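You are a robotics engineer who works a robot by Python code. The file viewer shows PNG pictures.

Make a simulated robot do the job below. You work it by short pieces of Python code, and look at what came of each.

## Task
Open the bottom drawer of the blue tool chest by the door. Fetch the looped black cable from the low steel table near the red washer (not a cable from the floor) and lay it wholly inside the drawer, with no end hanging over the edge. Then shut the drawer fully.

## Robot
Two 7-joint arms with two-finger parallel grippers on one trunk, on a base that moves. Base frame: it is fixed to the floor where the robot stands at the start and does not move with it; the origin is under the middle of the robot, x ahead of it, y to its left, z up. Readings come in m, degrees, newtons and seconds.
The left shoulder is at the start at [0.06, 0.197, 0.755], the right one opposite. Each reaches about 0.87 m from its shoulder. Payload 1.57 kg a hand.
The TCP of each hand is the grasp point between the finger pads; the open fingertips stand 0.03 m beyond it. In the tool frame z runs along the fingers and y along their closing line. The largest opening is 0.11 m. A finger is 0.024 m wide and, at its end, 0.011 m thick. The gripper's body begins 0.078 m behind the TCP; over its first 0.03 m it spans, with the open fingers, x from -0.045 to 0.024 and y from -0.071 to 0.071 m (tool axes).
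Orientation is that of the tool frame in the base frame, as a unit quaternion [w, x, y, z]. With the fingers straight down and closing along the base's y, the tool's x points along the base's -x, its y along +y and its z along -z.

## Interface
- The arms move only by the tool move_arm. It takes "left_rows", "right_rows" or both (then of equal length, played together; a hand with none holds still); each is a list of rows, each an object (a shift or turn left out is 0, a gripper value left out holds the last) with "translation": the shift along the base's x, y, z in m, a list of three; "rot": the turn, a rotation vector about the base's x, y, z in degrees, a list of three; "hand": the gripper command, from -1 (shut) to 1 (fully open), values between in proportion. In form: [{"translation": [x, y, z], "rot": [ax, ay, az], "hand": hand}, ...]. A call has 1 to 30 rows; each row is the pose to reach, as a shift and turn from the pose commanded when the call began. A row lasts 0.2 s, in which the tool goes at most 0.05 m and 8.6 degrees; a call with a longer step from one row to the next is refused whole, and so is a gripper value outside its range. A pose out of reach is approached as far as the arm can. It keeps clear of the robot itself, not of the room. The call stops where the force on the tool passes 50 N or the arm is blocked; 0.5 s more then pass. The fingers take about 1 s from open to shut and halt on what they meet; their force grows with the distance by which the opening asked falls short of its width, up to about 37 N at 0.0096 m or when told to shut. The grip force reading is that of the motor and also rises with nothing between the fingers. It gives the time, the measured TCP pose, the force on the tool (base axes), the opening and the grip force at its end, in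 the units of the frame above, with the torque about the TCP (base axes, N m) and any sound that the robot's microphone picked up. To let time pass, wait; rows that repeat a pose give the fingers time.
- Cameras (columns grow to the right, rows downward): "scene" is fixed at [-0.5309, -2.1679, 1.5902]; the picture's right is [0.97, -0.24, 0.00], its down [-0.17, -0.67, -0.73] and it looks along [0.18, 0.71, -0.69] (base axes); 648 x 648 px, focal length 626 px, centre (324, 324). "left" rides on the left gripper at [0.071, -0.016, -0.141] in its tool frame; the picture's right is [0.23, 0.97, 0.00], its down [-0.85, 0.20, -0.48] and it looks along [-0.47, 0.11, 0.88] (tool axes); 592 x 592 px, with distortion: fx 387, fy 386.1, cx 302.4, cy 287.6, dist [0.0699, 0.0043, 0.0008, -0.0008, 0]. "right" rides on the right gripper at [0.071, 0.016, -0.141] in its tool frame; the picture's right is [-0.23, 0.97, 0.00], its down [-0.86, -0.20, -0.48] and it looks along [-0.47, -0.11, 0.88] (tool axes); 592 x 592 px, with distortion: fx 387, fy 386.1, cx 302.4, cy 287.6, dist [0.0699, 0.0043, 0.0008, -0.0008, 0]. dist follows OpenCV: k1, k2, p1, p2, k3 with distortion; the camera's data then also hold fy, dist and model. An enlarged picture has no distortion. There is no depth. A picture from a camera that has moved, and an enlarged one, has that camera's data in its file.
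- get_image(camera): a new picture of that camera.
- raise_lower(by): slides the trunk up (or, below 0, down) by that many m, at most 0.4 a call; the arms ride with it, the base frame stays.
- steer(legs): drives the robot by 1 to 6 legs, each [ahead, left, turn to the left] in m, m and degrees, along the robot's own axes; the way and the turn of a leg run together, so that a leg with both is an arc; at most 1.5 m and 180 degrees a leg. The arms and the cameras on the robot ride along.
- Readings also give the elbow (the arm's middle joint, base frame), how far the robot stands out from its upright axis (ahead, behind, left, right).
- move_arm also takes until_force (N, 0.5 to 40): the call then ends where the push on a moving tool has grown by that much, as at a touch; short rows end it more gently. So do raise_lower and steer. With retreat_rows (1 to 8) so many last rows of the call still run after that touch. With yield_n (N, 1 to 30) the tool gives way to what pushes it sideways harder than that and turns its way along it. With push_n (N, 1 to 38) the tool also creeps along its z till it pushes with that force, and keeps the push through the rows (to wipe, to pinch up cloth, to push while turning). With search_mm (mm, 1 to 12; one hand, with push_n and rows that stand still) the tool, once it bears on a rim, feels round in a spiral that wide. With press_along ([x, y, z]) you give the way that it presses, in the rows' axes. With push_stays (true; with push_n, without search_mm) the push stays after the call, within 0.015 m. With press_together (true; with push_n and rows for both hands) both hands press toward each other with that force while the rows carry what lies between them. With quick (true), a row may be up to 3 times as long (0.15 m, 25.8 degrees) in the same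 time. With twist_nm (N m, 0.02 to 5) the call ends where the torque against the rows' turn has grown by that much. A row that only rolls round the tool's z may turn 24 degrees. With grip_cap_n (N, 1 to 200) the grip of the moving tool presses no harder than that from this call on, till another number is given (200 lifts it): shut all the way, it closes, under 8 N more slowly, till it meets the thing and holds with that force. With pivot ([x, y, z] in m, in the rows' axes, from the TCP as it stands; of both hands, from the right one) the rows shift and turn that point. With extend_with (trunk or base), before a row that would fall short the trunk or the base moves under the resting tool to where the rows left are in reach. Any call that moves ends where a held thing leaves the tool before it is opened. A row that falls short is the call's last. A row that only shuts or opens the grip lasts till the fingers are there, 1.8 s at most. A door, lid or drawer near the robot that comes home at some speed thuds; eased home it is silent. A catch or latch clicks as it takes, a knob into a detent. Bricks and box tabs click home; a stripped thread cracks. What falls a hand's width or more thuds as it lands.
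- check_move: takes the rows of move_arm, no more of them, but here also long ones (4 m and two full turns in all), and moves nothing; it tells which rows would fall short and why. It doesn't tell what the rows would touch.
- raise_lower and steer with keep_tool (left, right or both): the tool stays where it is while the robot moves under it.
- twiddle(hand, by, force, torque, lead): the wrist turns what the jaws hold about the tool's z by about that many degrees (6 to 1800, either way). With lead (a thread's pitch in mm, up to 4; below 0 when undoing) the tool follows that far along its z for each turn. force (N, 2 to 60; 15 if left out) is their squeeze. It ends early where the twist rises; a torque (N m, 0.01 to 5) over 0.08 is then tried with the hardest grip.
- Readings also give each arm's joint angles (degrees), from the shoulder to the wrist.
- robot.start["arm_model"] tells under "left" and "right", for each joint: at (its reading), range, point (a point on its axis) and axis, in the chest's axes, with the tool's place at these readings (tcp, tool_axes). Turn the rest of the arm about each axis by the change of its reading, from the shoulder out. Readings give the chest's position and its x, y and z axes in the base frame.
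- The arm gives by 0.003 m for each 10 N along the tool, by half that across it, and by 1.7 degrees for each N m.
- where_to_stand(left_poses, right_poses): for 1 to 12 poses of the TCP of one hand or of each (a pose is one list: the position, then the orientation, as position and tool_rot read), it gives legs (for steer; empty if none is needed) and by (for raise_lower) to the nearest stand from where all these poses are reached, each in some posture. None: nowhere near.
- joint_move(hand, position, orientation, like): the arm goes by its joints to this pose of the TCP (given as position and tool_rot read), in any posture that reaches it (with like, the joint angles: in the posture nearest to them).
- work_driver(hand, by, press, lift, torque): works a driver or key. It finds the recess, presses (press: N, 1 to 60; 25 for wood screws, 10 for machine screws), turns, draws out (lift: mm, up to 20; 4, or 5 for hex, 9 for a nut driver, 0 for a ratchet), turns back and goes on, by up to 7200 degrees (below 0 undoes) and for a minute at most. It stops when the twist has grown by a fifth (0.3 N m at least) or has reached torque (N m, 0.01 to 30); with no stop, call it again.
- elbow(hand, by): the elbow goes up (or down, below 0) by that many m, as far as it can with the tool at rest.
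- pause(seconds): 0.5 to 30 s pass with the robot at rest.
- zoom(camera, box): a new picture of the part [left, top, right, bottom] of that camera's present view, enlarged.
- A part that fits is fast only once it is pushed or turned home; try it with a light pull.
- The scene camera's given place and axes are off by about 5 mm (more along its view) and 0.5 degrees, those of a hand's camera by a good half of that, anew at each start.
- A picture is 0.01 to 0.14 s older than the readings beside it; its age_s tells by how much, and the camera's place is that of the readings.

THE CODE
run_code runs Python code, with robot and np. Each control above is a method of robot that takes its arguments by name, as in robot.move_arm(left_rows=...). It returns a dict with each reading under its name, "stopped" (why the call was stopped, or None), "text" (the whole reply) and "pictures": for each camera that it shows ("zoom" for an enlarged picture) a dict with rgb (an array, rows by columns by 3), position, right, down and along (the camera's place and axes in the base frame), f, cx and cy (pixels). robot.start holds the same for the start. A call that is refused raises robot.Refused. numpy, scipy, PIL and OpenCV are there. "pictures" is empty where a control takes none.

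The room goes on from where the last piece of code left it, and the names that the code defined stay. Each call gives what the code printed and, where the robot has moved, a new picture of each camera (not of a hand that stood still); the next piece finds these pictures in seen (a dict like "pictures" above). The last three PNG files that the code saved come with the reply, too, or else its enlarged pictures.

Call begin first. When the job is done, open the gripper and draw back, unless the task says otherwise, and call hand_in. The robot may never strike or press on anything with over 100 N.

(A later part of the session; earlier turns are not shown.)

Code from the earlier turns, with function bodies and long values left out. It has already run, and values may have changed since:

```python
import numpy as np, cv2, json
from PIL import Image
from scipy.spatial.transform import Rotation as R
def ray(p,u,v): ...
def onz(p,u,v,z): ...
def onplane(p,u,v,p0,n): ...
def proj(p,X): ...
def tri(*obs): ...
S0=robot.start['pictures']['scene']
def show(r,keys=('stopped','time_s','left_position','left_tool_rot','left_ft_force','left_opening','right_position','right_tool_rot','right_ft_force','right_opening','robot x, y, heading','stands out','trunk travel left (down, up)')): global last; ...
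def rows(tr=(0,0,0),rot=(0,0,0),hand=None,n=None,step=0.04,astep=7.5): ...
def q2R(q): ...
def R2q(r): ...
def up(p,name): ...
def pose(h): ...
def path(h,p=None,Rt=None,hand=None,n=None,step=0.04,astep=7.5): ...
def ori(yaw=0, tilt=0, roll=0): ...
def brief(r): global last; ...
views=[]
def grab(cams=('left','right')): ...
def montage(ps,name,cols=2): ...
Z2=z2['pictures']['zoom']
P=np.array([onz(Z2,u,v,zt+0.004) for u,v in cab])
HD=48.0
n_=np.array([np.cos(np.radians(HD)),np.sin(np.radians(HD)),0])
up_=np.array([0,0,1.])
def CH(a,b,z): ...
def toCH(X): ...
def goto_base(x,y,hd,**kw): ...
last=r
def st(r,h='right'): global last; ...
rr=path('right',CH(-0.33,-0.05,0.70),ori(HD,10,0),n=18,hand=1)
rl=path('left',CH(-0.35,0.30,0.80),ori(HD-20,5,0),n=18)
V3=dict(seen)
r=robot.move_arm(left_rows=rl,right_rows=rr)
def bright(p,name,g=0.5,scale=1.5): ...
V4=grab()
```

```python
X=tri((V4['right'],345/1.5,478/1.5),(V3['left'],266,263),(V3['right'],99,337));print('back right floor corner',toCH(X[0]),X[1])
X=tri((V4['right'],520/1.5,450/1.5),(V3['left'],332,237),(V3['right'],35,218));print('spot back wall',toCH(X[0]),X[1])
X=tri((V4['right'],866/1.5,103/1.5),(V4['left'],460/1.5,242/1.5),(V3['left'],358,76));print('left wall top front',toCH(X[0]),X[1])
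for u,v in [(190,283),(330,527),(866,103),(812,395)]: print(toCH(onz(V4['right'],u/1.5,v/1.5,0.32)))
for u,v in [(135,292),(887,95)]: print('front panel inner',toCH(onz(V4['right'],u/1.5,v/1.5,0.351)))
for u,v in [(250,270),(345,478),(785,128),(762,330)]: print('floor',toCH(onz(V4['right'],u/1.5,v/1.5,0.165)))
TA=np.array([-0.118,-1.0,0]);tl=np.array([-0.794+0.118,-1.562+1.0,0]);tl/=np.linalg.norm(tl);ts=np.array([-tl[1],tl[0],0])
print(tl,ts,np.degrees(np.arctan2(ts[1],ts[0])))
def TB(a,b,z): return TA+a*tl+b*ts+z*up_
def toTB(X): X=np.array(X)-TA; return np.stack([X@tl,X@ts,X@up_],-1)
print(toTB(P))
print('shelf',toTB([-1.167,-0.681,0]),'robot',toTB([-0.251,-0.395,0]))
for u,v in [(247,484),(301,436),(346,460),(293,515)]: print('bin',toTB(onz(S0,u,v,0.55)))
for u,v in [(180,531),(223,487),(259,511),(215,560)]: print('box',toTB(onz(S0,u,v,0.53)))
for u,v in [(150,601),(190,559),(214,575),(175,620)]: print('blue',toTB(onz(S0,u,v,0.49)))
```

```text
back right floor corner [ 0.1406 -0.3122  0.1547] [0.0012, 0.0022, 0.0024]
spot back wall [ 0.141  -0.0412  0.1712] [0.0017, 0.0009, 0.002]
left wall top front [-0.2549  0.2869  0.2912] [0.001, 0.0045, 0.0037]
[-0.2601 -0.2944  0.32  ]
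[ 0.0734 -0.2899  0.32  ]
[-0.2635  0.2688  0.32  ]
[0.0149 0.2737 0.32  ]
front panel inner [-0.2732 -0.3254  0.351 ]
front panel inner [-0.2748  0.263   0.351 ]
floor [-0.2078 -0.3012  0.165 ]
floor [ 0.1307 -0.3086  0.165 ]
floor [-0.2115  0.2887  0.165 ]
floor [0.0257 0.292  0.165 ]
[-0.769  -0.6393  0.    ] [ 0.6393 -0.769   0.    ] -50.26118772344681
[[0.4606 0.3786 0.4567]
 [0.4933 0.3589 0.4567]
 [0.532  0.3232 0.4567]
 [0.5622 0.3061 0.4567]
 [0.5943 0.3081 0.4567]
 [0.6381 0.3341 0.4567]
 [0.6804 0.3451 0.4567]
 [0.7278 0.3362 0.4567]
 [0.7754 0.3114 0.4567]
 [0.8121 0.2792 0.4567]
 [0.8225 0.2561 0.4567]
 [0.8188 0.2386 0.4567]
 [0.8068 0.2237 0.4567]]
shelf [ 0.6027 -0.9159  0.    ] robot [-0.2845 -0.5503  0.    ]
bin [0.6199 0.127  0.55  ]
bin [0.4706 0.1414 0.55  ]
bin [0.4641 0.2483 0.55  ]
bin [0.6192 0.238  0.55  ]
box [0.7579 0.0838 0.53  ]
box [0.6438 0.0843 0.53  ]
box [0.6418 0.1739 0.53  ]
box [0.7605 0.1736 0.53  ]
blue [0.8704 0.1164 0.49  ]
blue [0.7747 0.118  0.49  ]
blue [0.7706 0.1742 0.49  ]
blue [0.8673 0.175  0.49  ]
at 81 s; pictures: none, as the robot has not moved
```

```python
def RB(a,b,z):
    x0,y0,h0=last['robot x, y, heading'];c,s=np.cos(np.radians(h0)),np.sin(np.radians(h0))
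    return np.array([x0+c*a-s*b,y0+s*a+c*b,z])
hd=last['robot x, y, heading'][2]
rl=path('left',RB(0.38,0.2,0.80),ori(hd,0,0))
print(robot.check_move(left_rows=rl)['text'])
r=robot.move_arm(left_rows=rl);last=r
r=robot.joint_move(hand='right',position=RB(0.42,-0.2,0.78).tolist(),orientation=R2q(ori(hd+30,0,0)),like=[0,20,0,120,0,40,-30]);brief(r)
```

```text
every row is in reach
time_s: 86.7
left_position: [-0.1477, 0.0211, 0.7966]
left_tool_rot: [0.003, -0.407, 0.914, -0.001]
left_ft_force: [-0.1, -0.2, 0.4]
left_torque: [0.0, 0.01, -0.01]
left_opening: 0.1101
left_grip_force: 0.2
left_joint angles: [9.6, 3.9, 9.6, 126.0, -0.6, 49.9, 0.1]
right_position: [0.1779, -0.2152, 0.7792]
right_tool_rot: [0.001, -0.632, 0.775, 0.0]
right_ft_force: [0.1, 0.2, 0.6]
right_torque: [-0.02, -0.03, 0.03]
right_opening: 0.1094
right_grip_force: 0.1
right_joint angles: [2.0, 12.3, 1.4, 118.6, -0.3, 48.9, -30.6]
trunk travel left (down, up): [-0.4, 0.59]
robot x, y, heading: [-0.251, -0.3947, 48.2]
stands out: [0.469, 0.332, 0.305, 0.304]
at 87 s; pictures: scene, right, left
```

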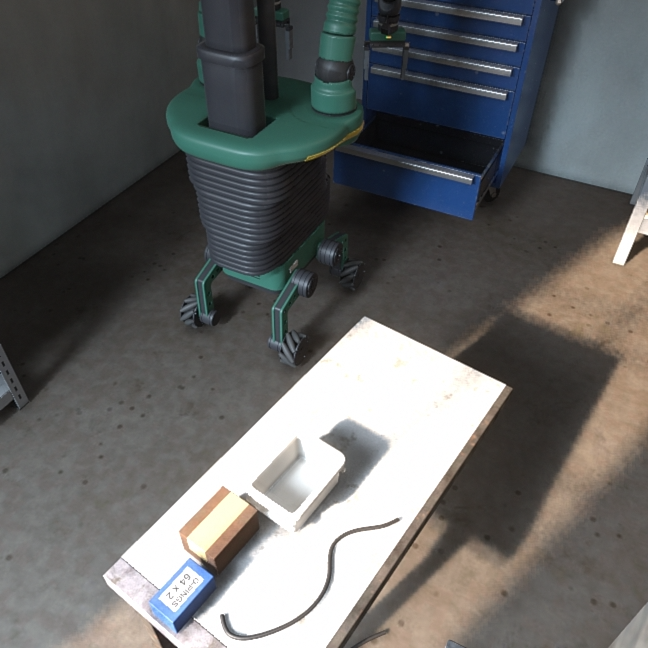

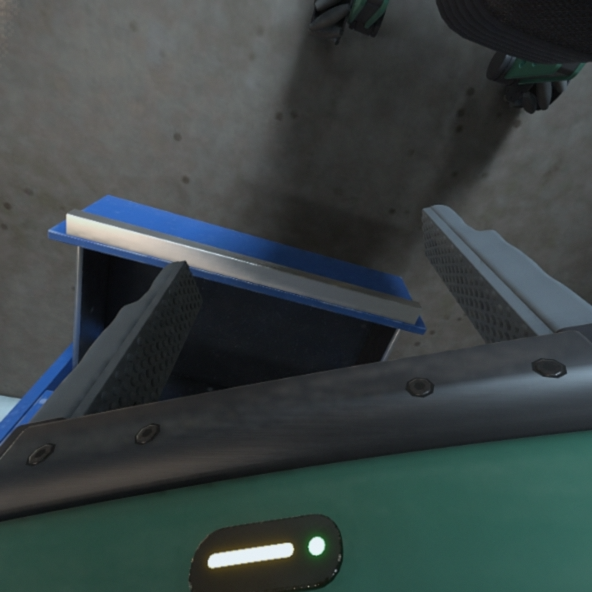

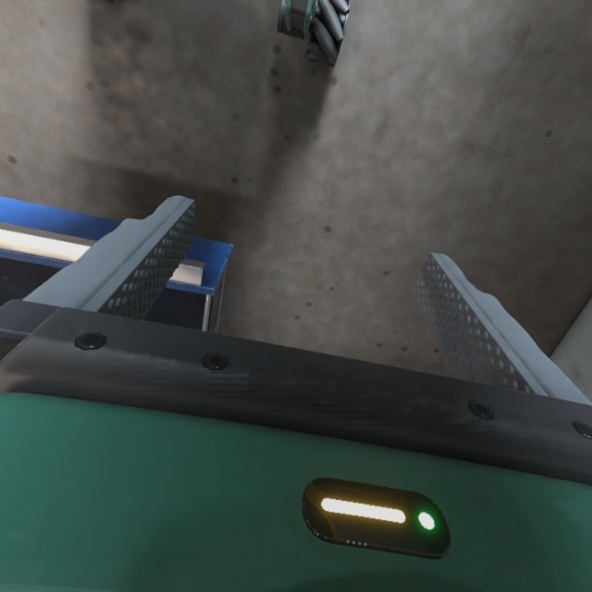

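```python
pv=views[2]['right']
print('shelf far post',toTB(onz(pv,152,80,0)),'floor cable',toTB(onz(pv,400,1,0)),'other',toTB(onz(pv,300,130,0)),'washer corner',toTB(onz(pv,402,92,0)))
b=TB(-0.2,-0.45,0)
r=goto_base(b[0],b[1],39.7);last=r;print(r['stopped'],toTB(RB(0,0,0)),r['robot x, y, heading'])
b=TB(0.3,-0.43,0)
r=goto_base(b[0],b[1],39.7);last=r;print(r['stopped'],toTB(RB(0,0,0)),r['robot x, y, heading'],r['stands out'])
```

```text
shelf far post [ 1.6399 -0.7284  0.    ] floor cable [1.3209 0.2459 0.    ] other [ 2.2674 -0.0003  0.    ] washer corner [1.9735 0.54   0.    ]
None [-0.1968 -0.4528  0.    ] [-0.2562, -0.526, 39.7]
None [ 0.3016 -0.4284  0.    ] [-0.6238, -0.8634, 39.1] [0.47, 0.315, 0.304, 0.304]
at 92 s; pictures: scene, right, left
```

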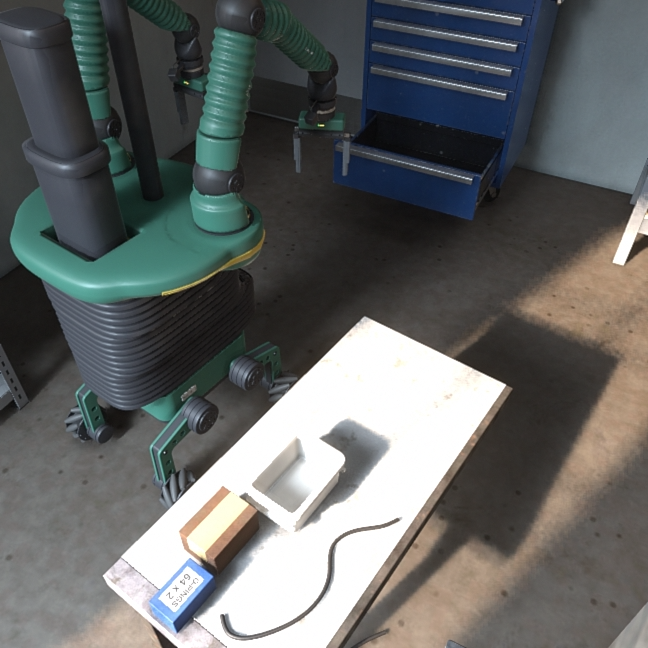

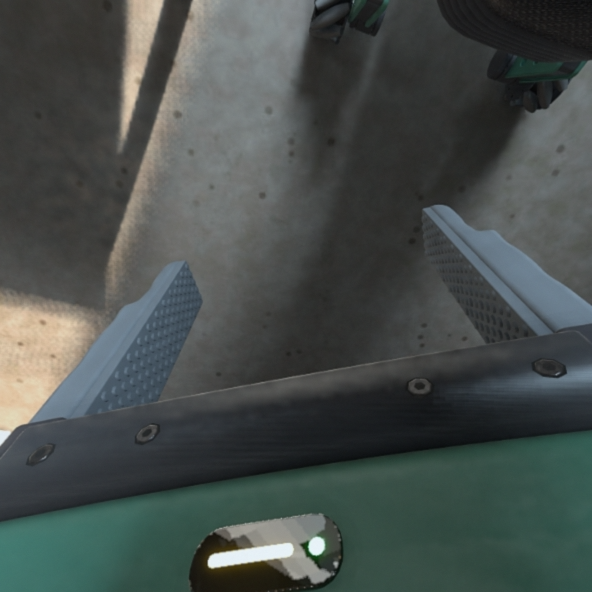

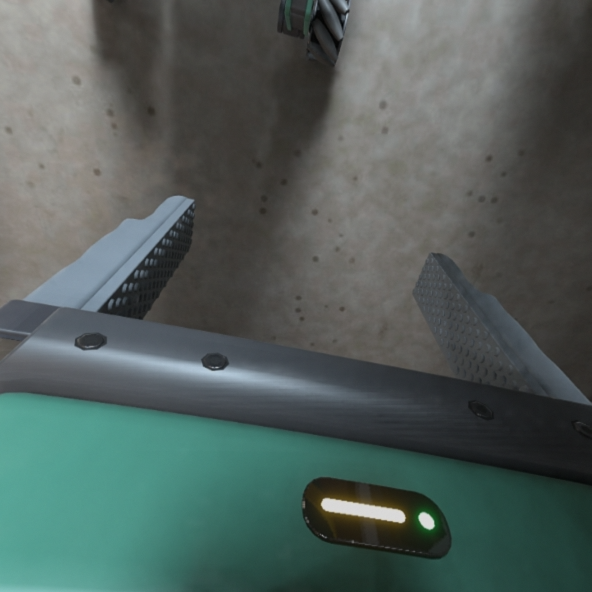

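```python
b=TB(0.72,-0.39,0)
r=goto_base(b[0],b[1],39.7);last=r;print(r['stopped'],toTB(RB(0,0,0)),r['robot x, y, heading'],r['stands out'])
def multi(h,wps,hand=None,step=0.04,astep=7.5):
    p0,R0_=pose(h);pp,Rp=p0,R0_;out=[]
    for p,Rt in wps:
        p=np.array(p,float);rv=(Rt*Rp.inv()).as_rotvec()
        n=int(max(1,np.ceil(np.linalg.norm(p-pp)/step),np.ceil(np.degrees(np.linalg.norm(rv))/astep)))
        for i in range(1,n+1):
            q=pp+(p-pp)*i/n;Rq=R.from_rotvec(rv*i/n)*Rp
            d={'translation':(q-p0).tolist(),'rot':(Rq*R0_.inv()).as_rotvec(degrees=True).tolist()}
            if hand is not None:d['hand']=hand
            out.append(d)
        pp,Rp=p,Rt
    return out
rr=multi('right',[(RB(0.36,-0.5,0.75),ori(40)),(TB(0.62,0.33,0.70),ori(40))])
print(len(rr),robot.check_move(right_rows=rr)['text'])
```

```text
None [ 0.7171 -0.3901  0.    ] [-0.9188, -1.1584, 39.4] [0.469, 0.323, 0.304, 0.304]
17 every row is in reach
at 95 s; pictures: scene, right, left
```

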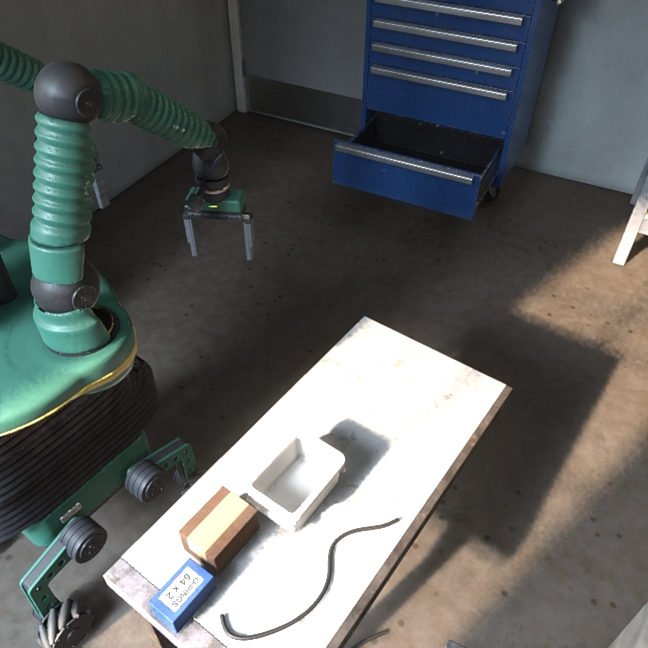

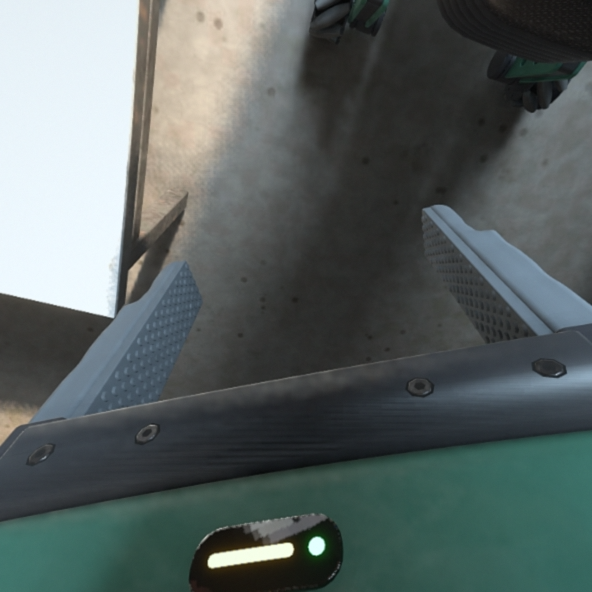

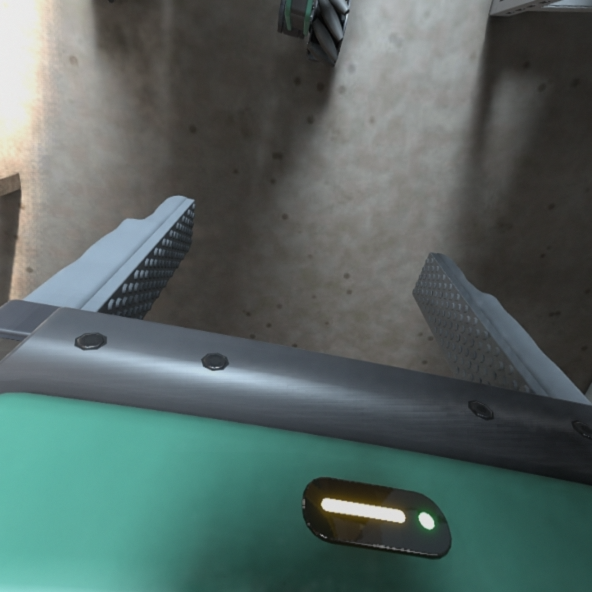

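```python
rr=multi('right',[(RB(0.36,-0.5,0.76),ori(40)),(TB(0.70,0.32,0.74),ori(40))])
r=robot.move_arm(right_rows=rr);brief(r);print(toTB(r['right_position']))
```

```text
time_s: 99.2
left_position: [-0.7522, -0.7644, 0.7957]
left_tool_rot: [0.003, -0.335, 0.942, -0.001]
left_ft_force: [0.6, 0.4, -0.6]
left_torque: [-0.01, -0.01, 0.01]
left_opening: 0.1101
left_grip_force: 0.0
left_joint angles: [9.7, 4.1, 9.5, 125.9, -0.5, 49.8, -0.1]
right_position: [-0.4499, -1.6964, 0.7385]
right_tool_rot: [-0.002, -0.342, 0.94, 0.001]
right_ft_force: [-0.5, 0.2, 0.5]
right_torque: [-0.01, 0.0, -0.02]
right_opening: 0.1094
right_grip_force: 0.1
right_joint angles: [82.8, 43.1, -18.1, 79.1, 14.1, 60.0, -104.0]
trunk travel left (down, up): [-0.4, 0.59]
robot x, y, heading: [-0.9188, -1.1583, 39.4]
stands out: [0.424, 0.323, 0.304, 0.785]
[0.7004 0.3233 0.7385]
at 99 s; pictures: scene, right
```

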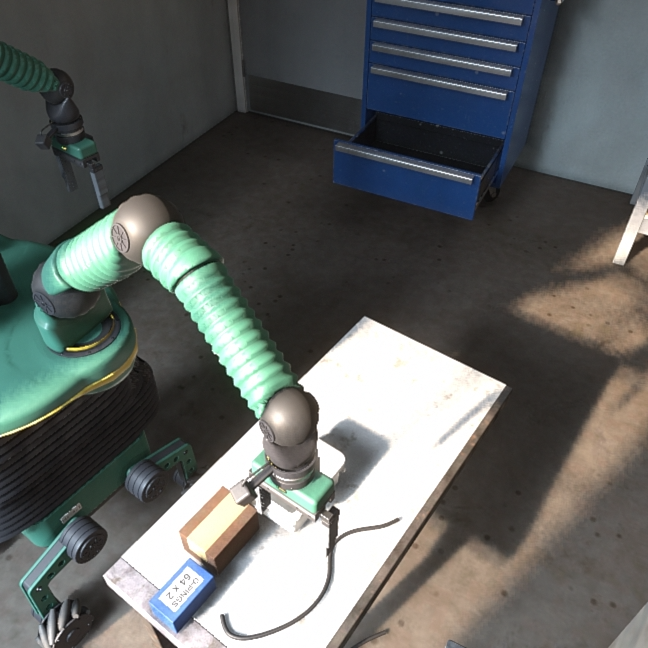

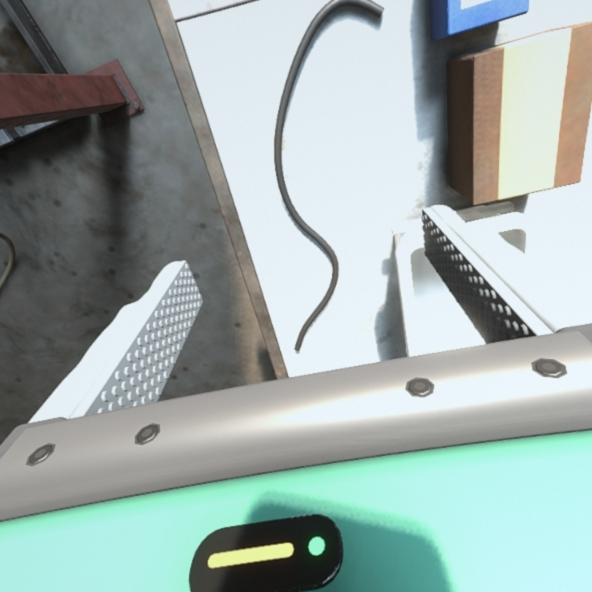

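```python
W1=dict(seen)
for o in [((W1['right'],297,352),(Z2,549,326)),((W1['right'],382,15),(Z2,106,567))]:
    X=tri(*o);print(toTB(X[0]),X[1])
pts=[(297,352),(303,330),(322,305),(335,275),(328,250),(303,227),(285,198),(278,160),(281,115),(293,70),(312,28),(335,6),(358,4),(382,14)]
Q=np.array([onz(W1['right'],u,v,0.454) for u,v in pts]);s=np.r_[0,np.cumsum(np.linalg.norm(np.diff(Q,axis=0),axis=1))]
print(np.c_[toTB(Q),s])
zz=robot.zoom(camera='right',box=[220,80,440,300])['pictures']['zoom']
```

```text
[0.4695 0.3831 0.4766] [0.0012, 0.0012]
[0.8016 0.2222 0.444 ] [0.004, 0.004]
[[0.4511 0.387  0.454  0.    ]
 [0.4848 0.3709 0.454  0.0374]
 [0.5171 0.3385 0.454  0.0832]
 [0.5558 0.3143 0.454  0.1287]
 [0.5903 0.3163 0.454  0.1633]
 [0.6248 0.3388 0.454  0.2045]
 [0.662  0.3507 0.454  0.2436]
 [0.7026 0.348  0.454  0.2843]
 [0.7432 0.3341 0.454  0.3271]
 [0.7773 0.3135 0.454  0.367 ]
 [0.8042 0.2894 0.454  0.4031]
 [0.8145 0.2666 0.454  0.4281]
 [0.8112 0.2469 0.454  0.4481]
 [0.7995 0.2274 0.454  0.4708]]
at 99 s; pictures: 086_zoom.png
```

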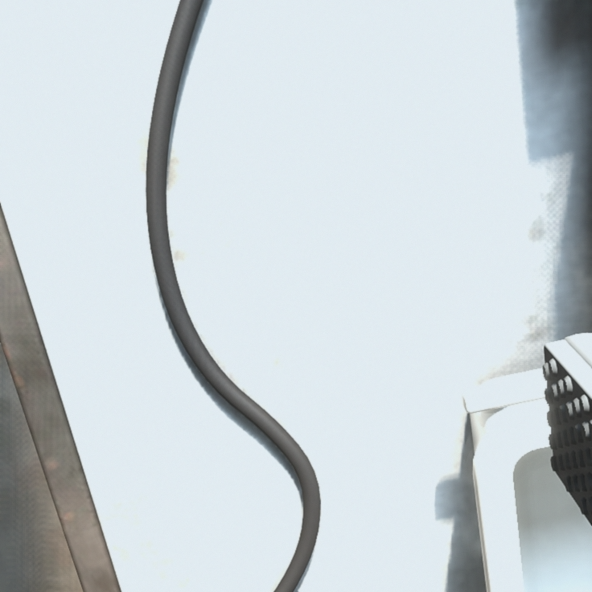

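```python
r=robot.raise_lower(by=-0.08);last=r
GY=48.7
rr=path('right',TB(0.657,0.350,0.54),ori(GY),hand=-0.2,step=0.02)
print(robot.check_move(right_rows=rr)['text'])
r=robot.move_arm(right_rows=rr);brief(r);print(toTB(r['right_position']))
```

```text
every row is in reach
time_s: 102.6
left_position: [-0.7515, -0.7641, 0.717]
left_tool_rot: [0.003, -0.335, 0.942, -0.001]
left_ft_force: [-0.5, -0.7, 0.6]
left_torque: [-0.02, -0.03, 0.01]
left_opening: 0.1101
left_grip_force: 0.1
left_joint angles: [9.7, 4.0, 9.6, 126.0, -0.5, 49.8, 0.0]
right_position: [-0.4005, -1.6891, 0.5372]
right_tool_rot: [-0.001, -0.411, 0.912, -0.001]
right_ft_force: [-0.7, -0.5, -0.9]
right_torque: [0.0, -0.02, -0.04]
right_opening: 0.0441
right_grip_force: 0.1
right_joint angles: [81.5, 59.4, -13.9, 71.8, 15.6, 50.4, -107.8]
trunk travel left (down, up): [-0.32, 0.67]
robot x, y, heading: [-0.9187, -1.1584, 39.4]
stands out: [0.423, 0.323, 0.304, 0.801]
[0.6578 0.3493 0.5372]
at 103 s; pictures: scene, right, left
```

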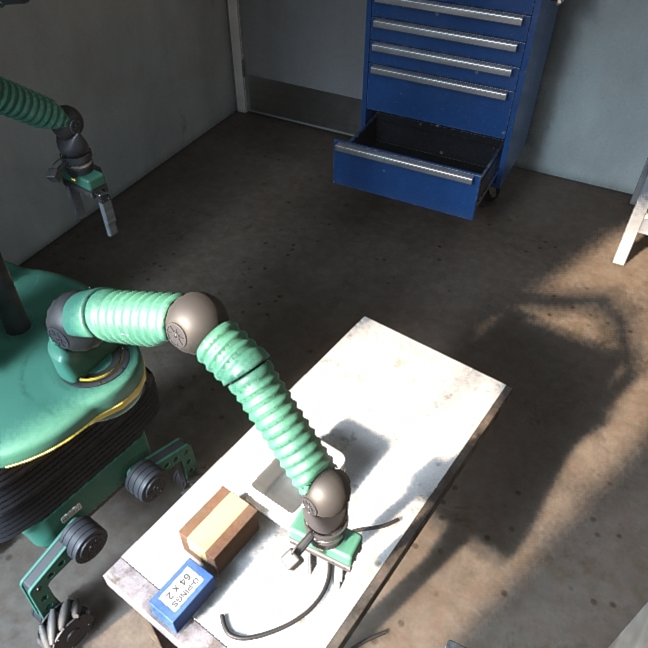

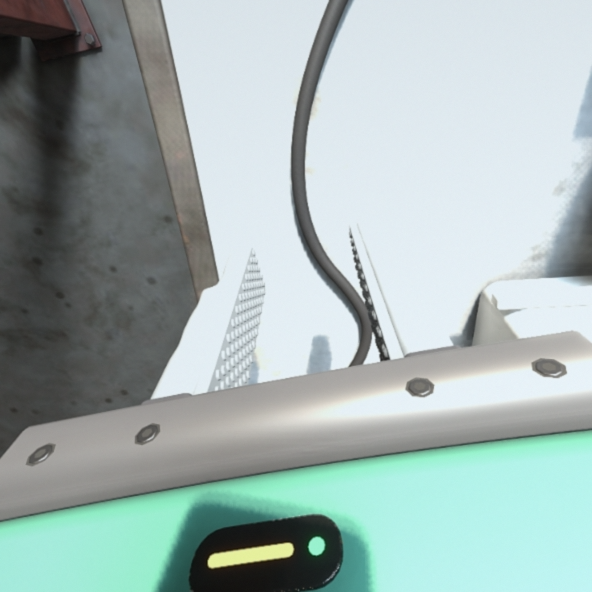

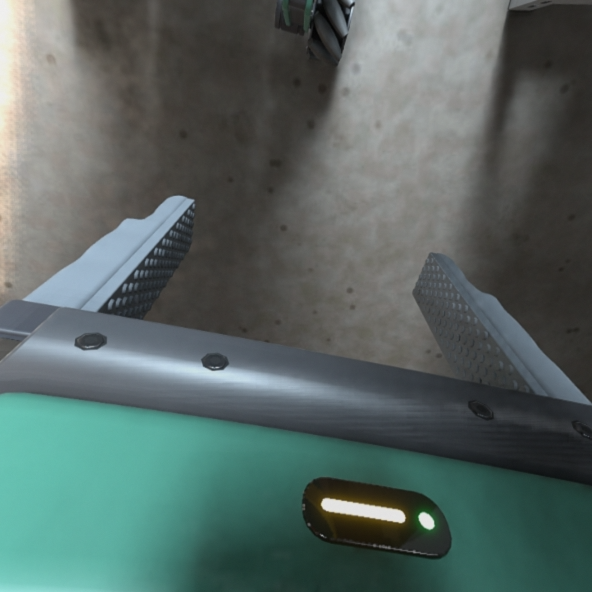

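```python
W2=dict(seen)
for u,v in [(337,5),(312,70),(299,140),(299,195),(308,235),(325,265),(352,295),(365,330)]:
    print(toTB(onz(W2['right'],u,v,0.454)))
print(proj(W2['right'],TB(0.6578,0.3493,0.454)))
r=robot.move_arm(right_rows=rows((0,0,-0.035),n=4));last=r
r=robot.move_arm(right_rows=rows((0,0,-0.035),n=16),until_force=2.5);st(r);print(toTB(r['right_position']))
```

```text
[0.7562 0.3271 0.454 ]
[0.7323 0.34   0.454 ]
[0.701 0.349 0.454]
[0.6715 0.3515 0.454 ]
[0.6467 0.348  0.454 ]
[0.6258 0.3386 0.454 ]
[0.6026 0.3219 0.454 ]
[0.5739 0.3134 0.454 ]
[[304.5153 217.5729]]
t 107.0 pos [-0.3986 -1.689   0.4797] CH [-2.0123 -0.5583  0.4797] F(n,t,z) [-0.2  0.4 -0.3] open 0.0441 grip 0.2 ["stopped in row 13 (right hand): the force on the tool changed by as much as was asked; the commanded pose now lies on the row's line, as far along as the tool got"]
[0.6562 0.3504 0.4797]
at 107 s; pictures: scene, right
```

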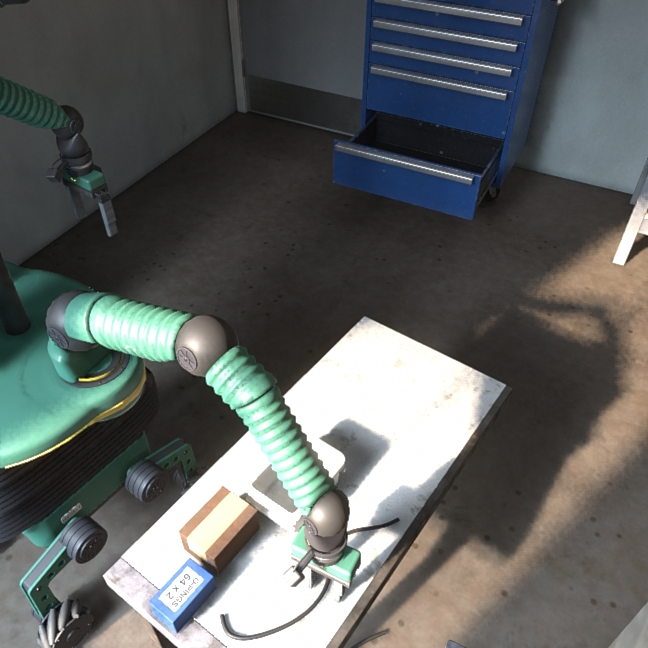

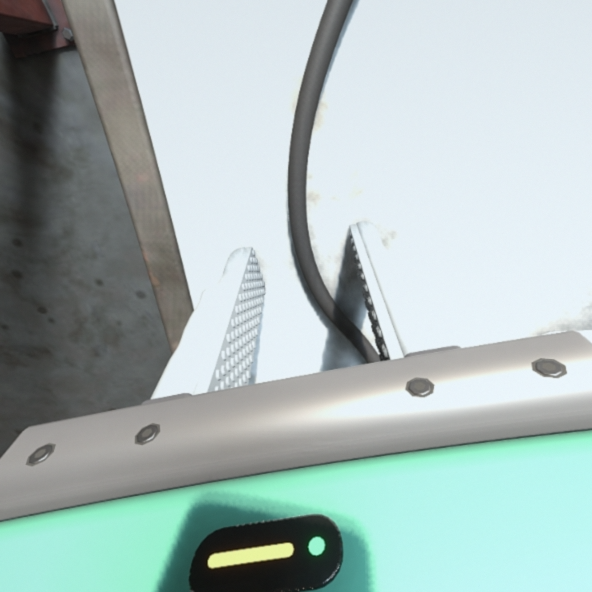

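```python
r=robot.move_arm(right_rows=[{'translation':[0,0,0.0004]}]);st(r)
r=robot.move_arm(right_rows=[{'hand':-1}],grip_cap_n=22);st(r)
r=robot.move_arm(right_rows=rows((0,0,0.04),n=6));st(r)
```

```text
t 107.2 pos [-0.3985 -1.689   0.4798] CH [-2.0122 -0.5584  0.4798] F(n,t,z) [-0.2 -0.8  0.2] open 0.0441 grip 0.1 []
t 109.5 pos [-0.3996 -1.6896  0.4814] CH [-2.0134 -0.5579  0.4814] F(n,t,z) [0.3 0.3 1.6] open 0.0076 grip 21.6 ['left_mean force: [-0.15, -0.16, 0.02]', 'right_mean force: [-0.4, 0.06, 0.29]']
t 111.0 pos [-0.4002 -1.6899  0.5208] CH [-2.014  -0.5577  0.5208] F(n,t,z) [-0.6  0.5 -1. ] open 0.0076 grip 22.2 []
at 111 s; pictures: scene, right
```

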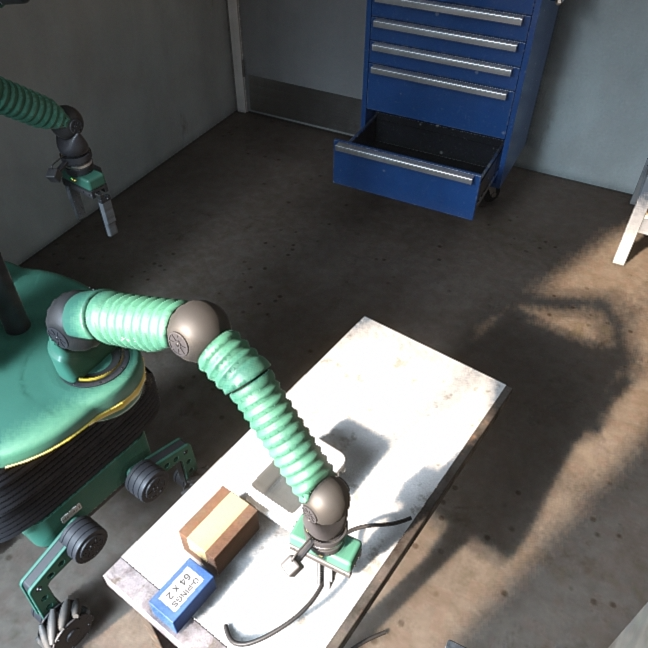

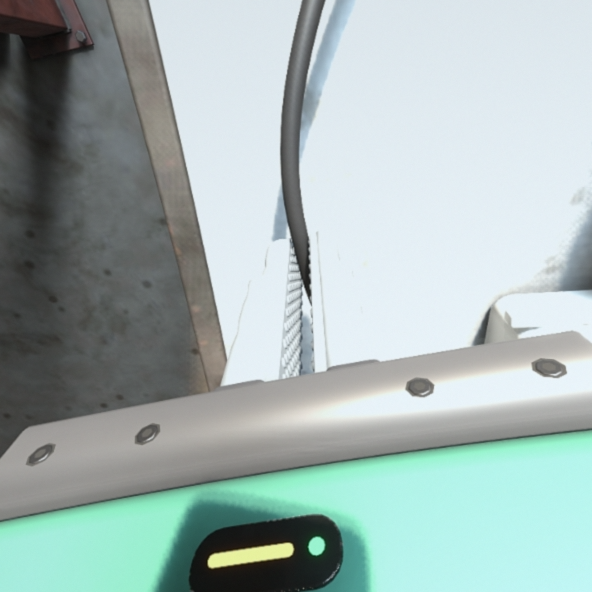

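```python
r=robot.move_arm(right_rows=rows((0,0,0.20),n=20));st(r)
zz=robot.zoom(camera='scene',box=[180,400,440,648])
```

```text
t 115.6 pos [-0.3992 -1.6907  0.7206] CH [-2.014  -0.559   0.7206] F(n,t,z) [-0.1  0.3 -0.4] open 0.0076 grip 21.9 []
at 116 s; pictures: scene, right, 099_zoom.png
```

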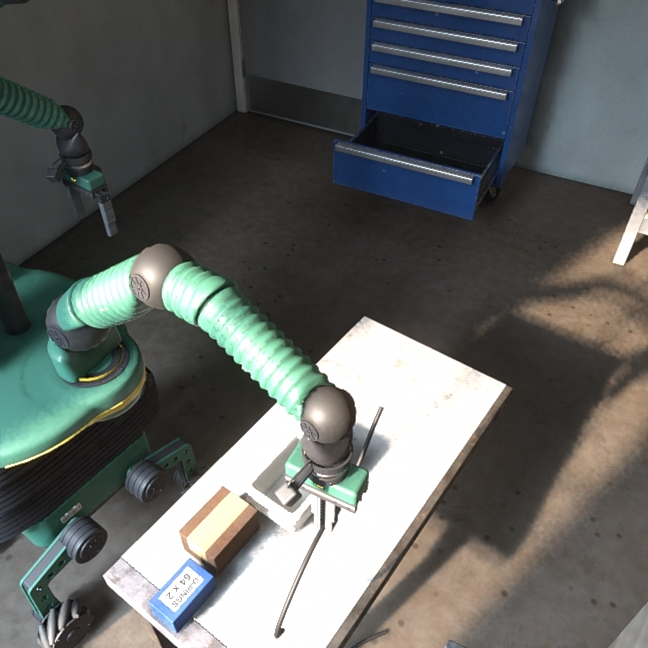

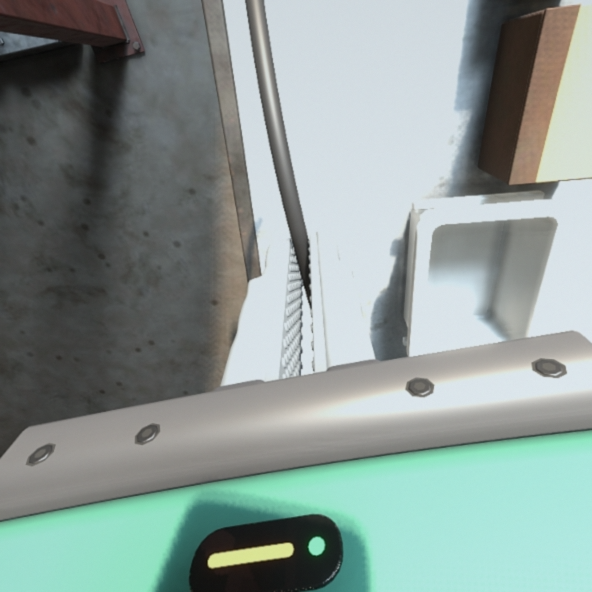

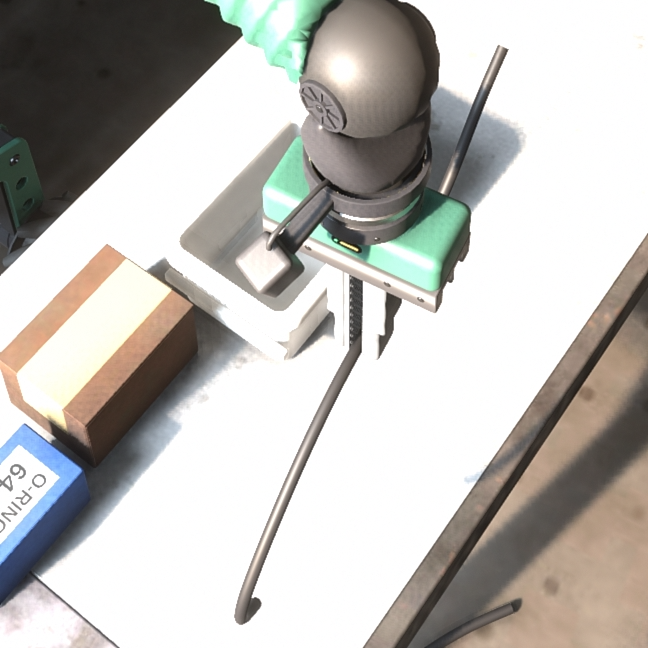

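```python
r=robot.raise_lower(by=0.12);st(r)
hd=last['robot x, y, heading'][2]
sh=RB(0.06,-0.197,0);p0,Rr=pose('right');d=p0-sh;d[2]=0
rad=np.linalg.norm(d);a0=np.degrees(np.arctan2(d[1],d[0]));print(rad,a0)
wps=[]
for i in range(1,29):
    f=i/28;a=np.radians(a0+(hd-a0)*f);rr_=rad+(0.46-rad)*f
    wps.append((sh+np.array([rr_*np.cos(a),rr_*np.sin(a),p0[2]]),ori(GY+(hd+90-GY)*f)))
rr=multi('right',wps);print(len(rr),robot.check_move(right_rows=rr)['text'])
r=robot.move_arm(right_rows=rr);brief(r)
```

```text
t 118.3 pos [-0.3991 -1.69    0.8392] CH [-2.0134 -0.5586  0.8392] F(n,t,z) [ 0.6 -0.7  0. ] open 0.0076 grip 21.8 []
0.5437473723369182 -50.16760963594916
28 every row is in reach
time_s: 124.6
left_position: [-0.7523, -0.7649, 0.8362]
left_tool_rot: [0.003, -0.335, 0.942, -0.001]
left_ft_force: [-0.6, 1.0, -0.2]
left_torque: [0.03, 0.01, 0.02]
left_opening: 0.1101
left_grip_force: 0.1
left_joint angles: [9.5, 3.7, 9.6, 126.1, -0.5, 49.9, 0.2]
right_position: [-0.3929, -0.9793, 0.8405]
right_tool_rot: [-0.001, 0.904, -0.427, -0.002]
right_ft_force: [-0.4, -0.5, 0.1]
right_torque: [-0.01, 0.01, 0.02]
right_opening: 0.0076
right_grip_force: 21.8
right_joint angles: [10.2, 27.2, 13.2, 92.9, -6.6, 60.6, -85.3]
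trunk travel left (down, up): [-0.44, 0.55]
robot x, y, heading: [-0.9187, -1.1583, 39.4]
stands out: [0.576, 0.323, 0.304, 0.304]
at 125 s; pictures: scene, right, left
```

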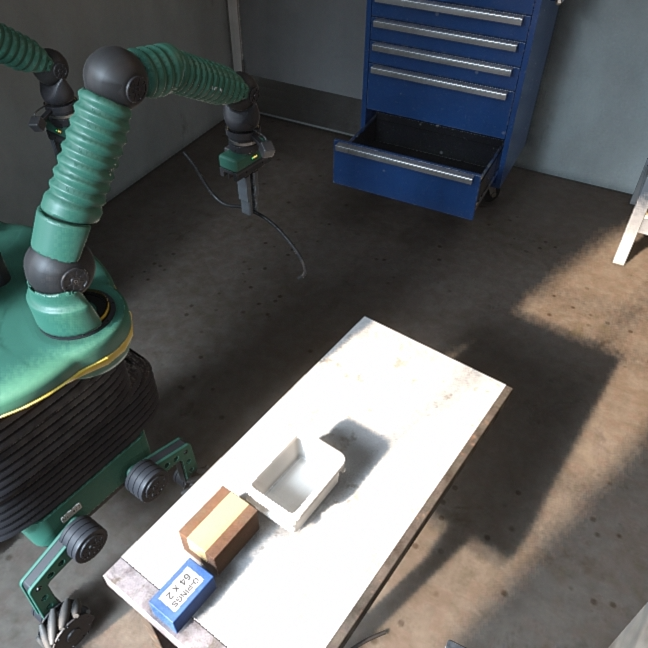

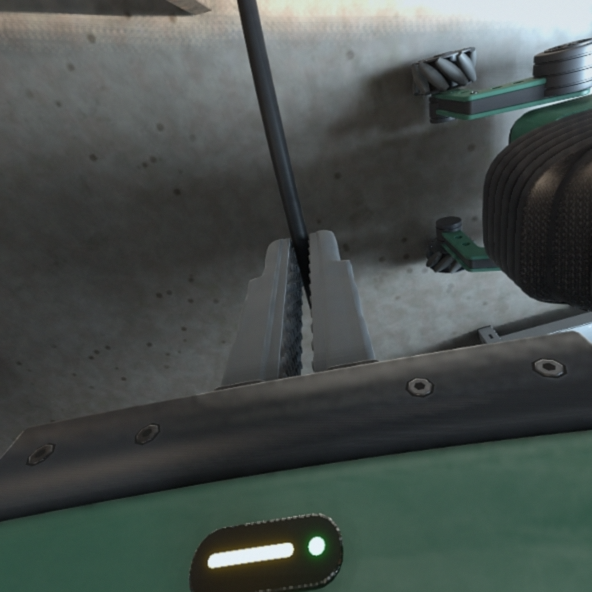

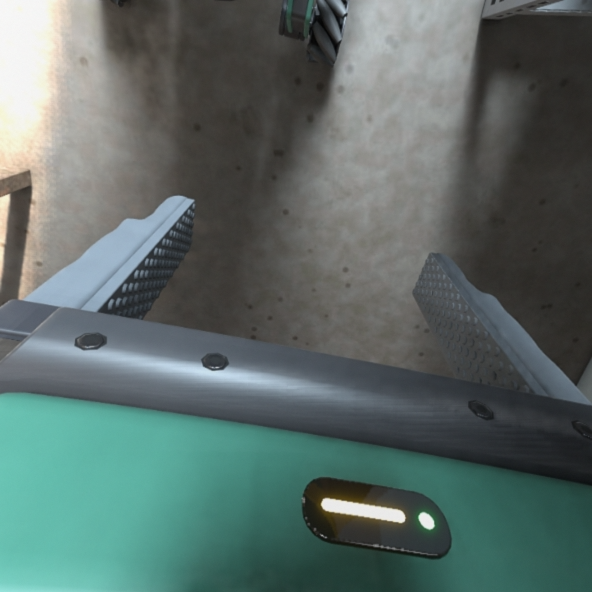

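```python
b=TB(-0.15,-0.44,0)
r=goto_base(b[0],b[1],48);st(r);print(toCH(RB(0,0,0)),r['robot x, y, heading'])
b=CH(-0.86,0.19,0)
r=goto_base(b[0],b[1],48);st(r);print(toCH(RB(0,0,0)),r['robot x, y, heading'])
rl=path('left',CH(-0.42,0.36,0.95),ori(HD-45,8,0))
print(robot.check_move(left_rows=rl)['text'])
r=robot.move_arm(left_rows=rl);st(r)
```

```text
t 130.5 pos [ 0.2238 -0.3308  0.8395] CH [-0.5865 -0.112   0.8395] F(n,t,z) [-0.3  0.1 -1.5] open 0.0076 grip 21.6 []
[-1.1011  0.104   0.    ] [-0.2811, -0.5687, 46.5]
t 133.3 pos [ 0.3232 -0.0767  0.84  ] CH [-0.3311 -0.0159  0.84  ] F(n,t,z) [-0.2 -0.4 -0.1] open 0.0076 grip 21.6 []
[-0.8482  0.1888  0.    ] [-0.1749, -0.324, 47.6]
every row is in reach
t 135.1 pos [ 0.3225 -0.075   0.8401] CH [-0.3304 -0.0142  0.8401] F(n,t,z) [-0.3  0.4 -0.6] open 0.0076 grip 21.9 []
at 135 s; pictures: scene, right, left
```

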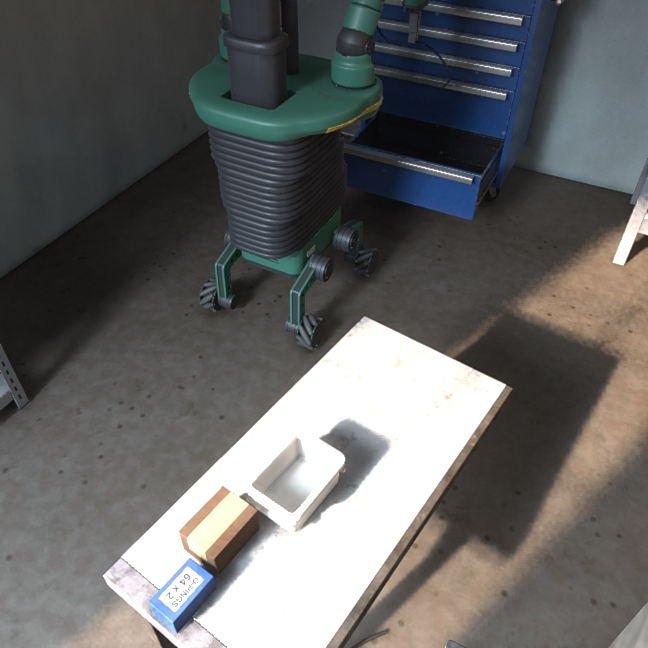

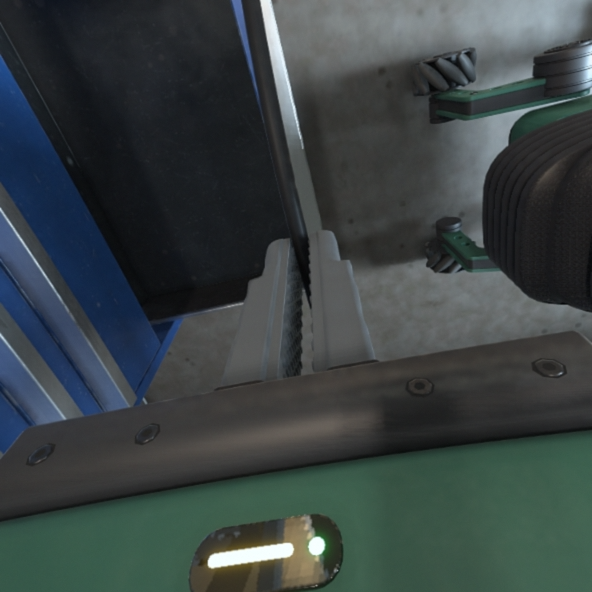

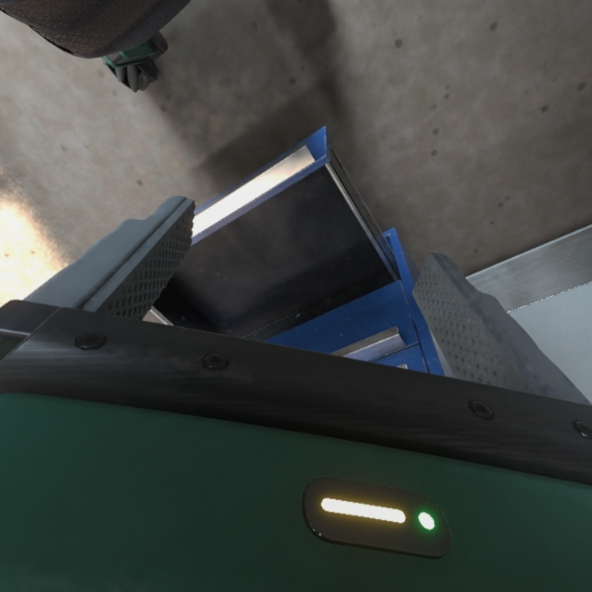

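```python
V=dict(seen)
print('wheel',toCH(onz(V['left'],140,90,0.05)),toCH(onz(V['right'],414,70,0.05)))
for zq in (0.3,0.5,0.7): print('bellows',toCH(onz(V['right'],484,200,zq)))
print('drawer corner now',toCH(onz(V['left'],329,162,0.351)),'before',toCH(onz(V3['left'],359,72,0.351)))
r=robot.steer(legs=[[0.095,0,0]]);st(r);print(toCH(RB(0,0,0)),r['robot x, y, heading'])
r=robot.raise_lower(by=-0.25);st(r)
rr=path('right',CH(-0.14,-0.01,0.56),ori(HD+90),step=0.015)
print(robot.check_move(right_rows=rr)['text'])
r=robot.move_arm(right_rows=rr);brief(r)
```

```text
wheel [-0.5639 -0.0426  0.05  ] [-0.5718 -0.0319  0.05  ]
bellows [-0.6131  0.1807  0.3   ]
bellows [-0.5355  0.102   0.5   ]
bellows [-0.4578  0.0233  0.7   ]
drawer corner now [-0.2762  0.3043  0.351 ] before [-0.2779  0.3056  0.351 ]
t 136.8 pos [ 0.3841 -0.0076  0.8414] CH [-0.239  -0.0149  0.8414] F(n,t,z) [-0.8 -0.2 -0.2] open 0.0076 grip 21.7 []
[-0.7547  0.1869  0.    ] [-0.1109, -0.2558, 47.5]
t 140.4 pos [ 0.3858 -0.0069  0.5895] CH [-0.2374 -0.0157  0.5895] F(n,t,z) [-0.   0.6  0. ] open 0.0076 grip 21.7 []
every row is in reach
time_s: 142.3
left_position: [0.0458, 0.1772, 0.6993]
left_tool_rot: [0.07, -0.027, 0.997, 0.002]
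left_ft_force: [-1.0, 0.2, 0.4]
left_torque: [0.01, 0.0, 0.0]
left_opening: 0.1101
left_grip_force: 0.0
left_joint angles: [18.2, 0.1, 18.0, 108.4, 6.2, 65.9, -47.1]
right_position: [0.4454, 0.0685, 0.5607]
right_tool_rot: [0.001, 0.934, -0.357, 0.002]
right_ft_force: [-0.2, 0.5, 0.1]
right_torque: [-0.02, -0.01, -0.03]
right_opening: 0.0076
right_grip_force: 21.6
right_joint angles: [5.6, 47.7, 11.8, 63.3, -9.5, 69.7, -84.9]
trunk travel left (down, up): [-0.191, 0.799]
robot x, y, heading: [-0.111, -0.2559, 47.5]
stands out: [0.672, 0.322, 0.295, 0.305]
at 142 s; pictures: scene, right, left
```

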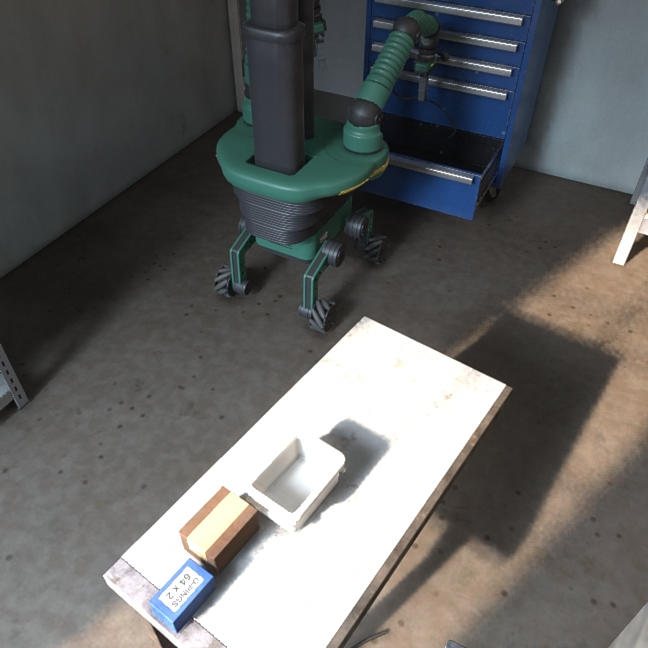

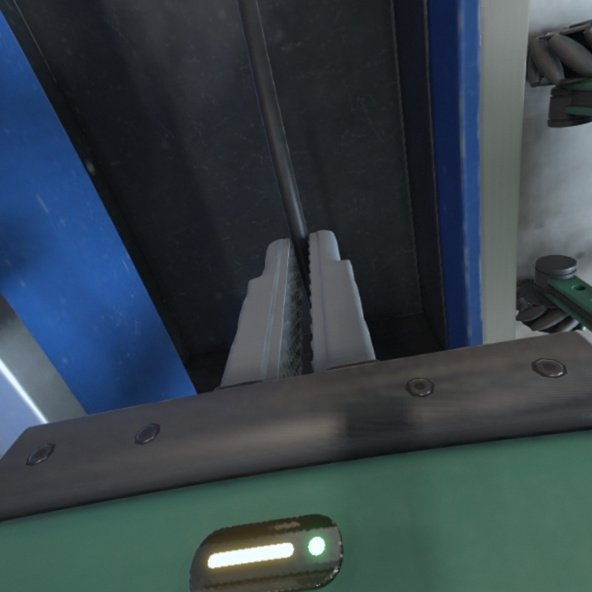

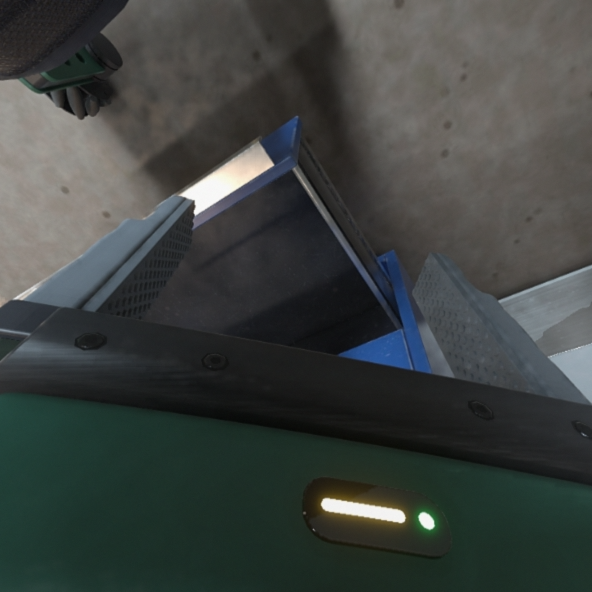

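```python
rl=path('left',CH(-0.27,0.36,0.78),ori(HD-75,28,0))
print(robot.check_move(left_rows=rl)['text'])
r=robot.move_arm(left_rows=rl);st(r)
zs=robot.zoom(camera='scene',box=[370,50,510,190])['pictures']['zoom']
VL=robot.get_image(camera='left')['pictures']['left']
bright(zs,'s.png',0.6);bright(VL,'l.png',0.6)
```

```text
every row is in reach
t 144.3 pos [0.4451 0.0684 0.5605] CH [-0.1418 -0.0094  0.5605] F(n,t,z) [-1.1 -0.2 -0.2] open 0.0076 grip 21.9 []
at 144 s; pictures: scene, left, s.png, l.png
```

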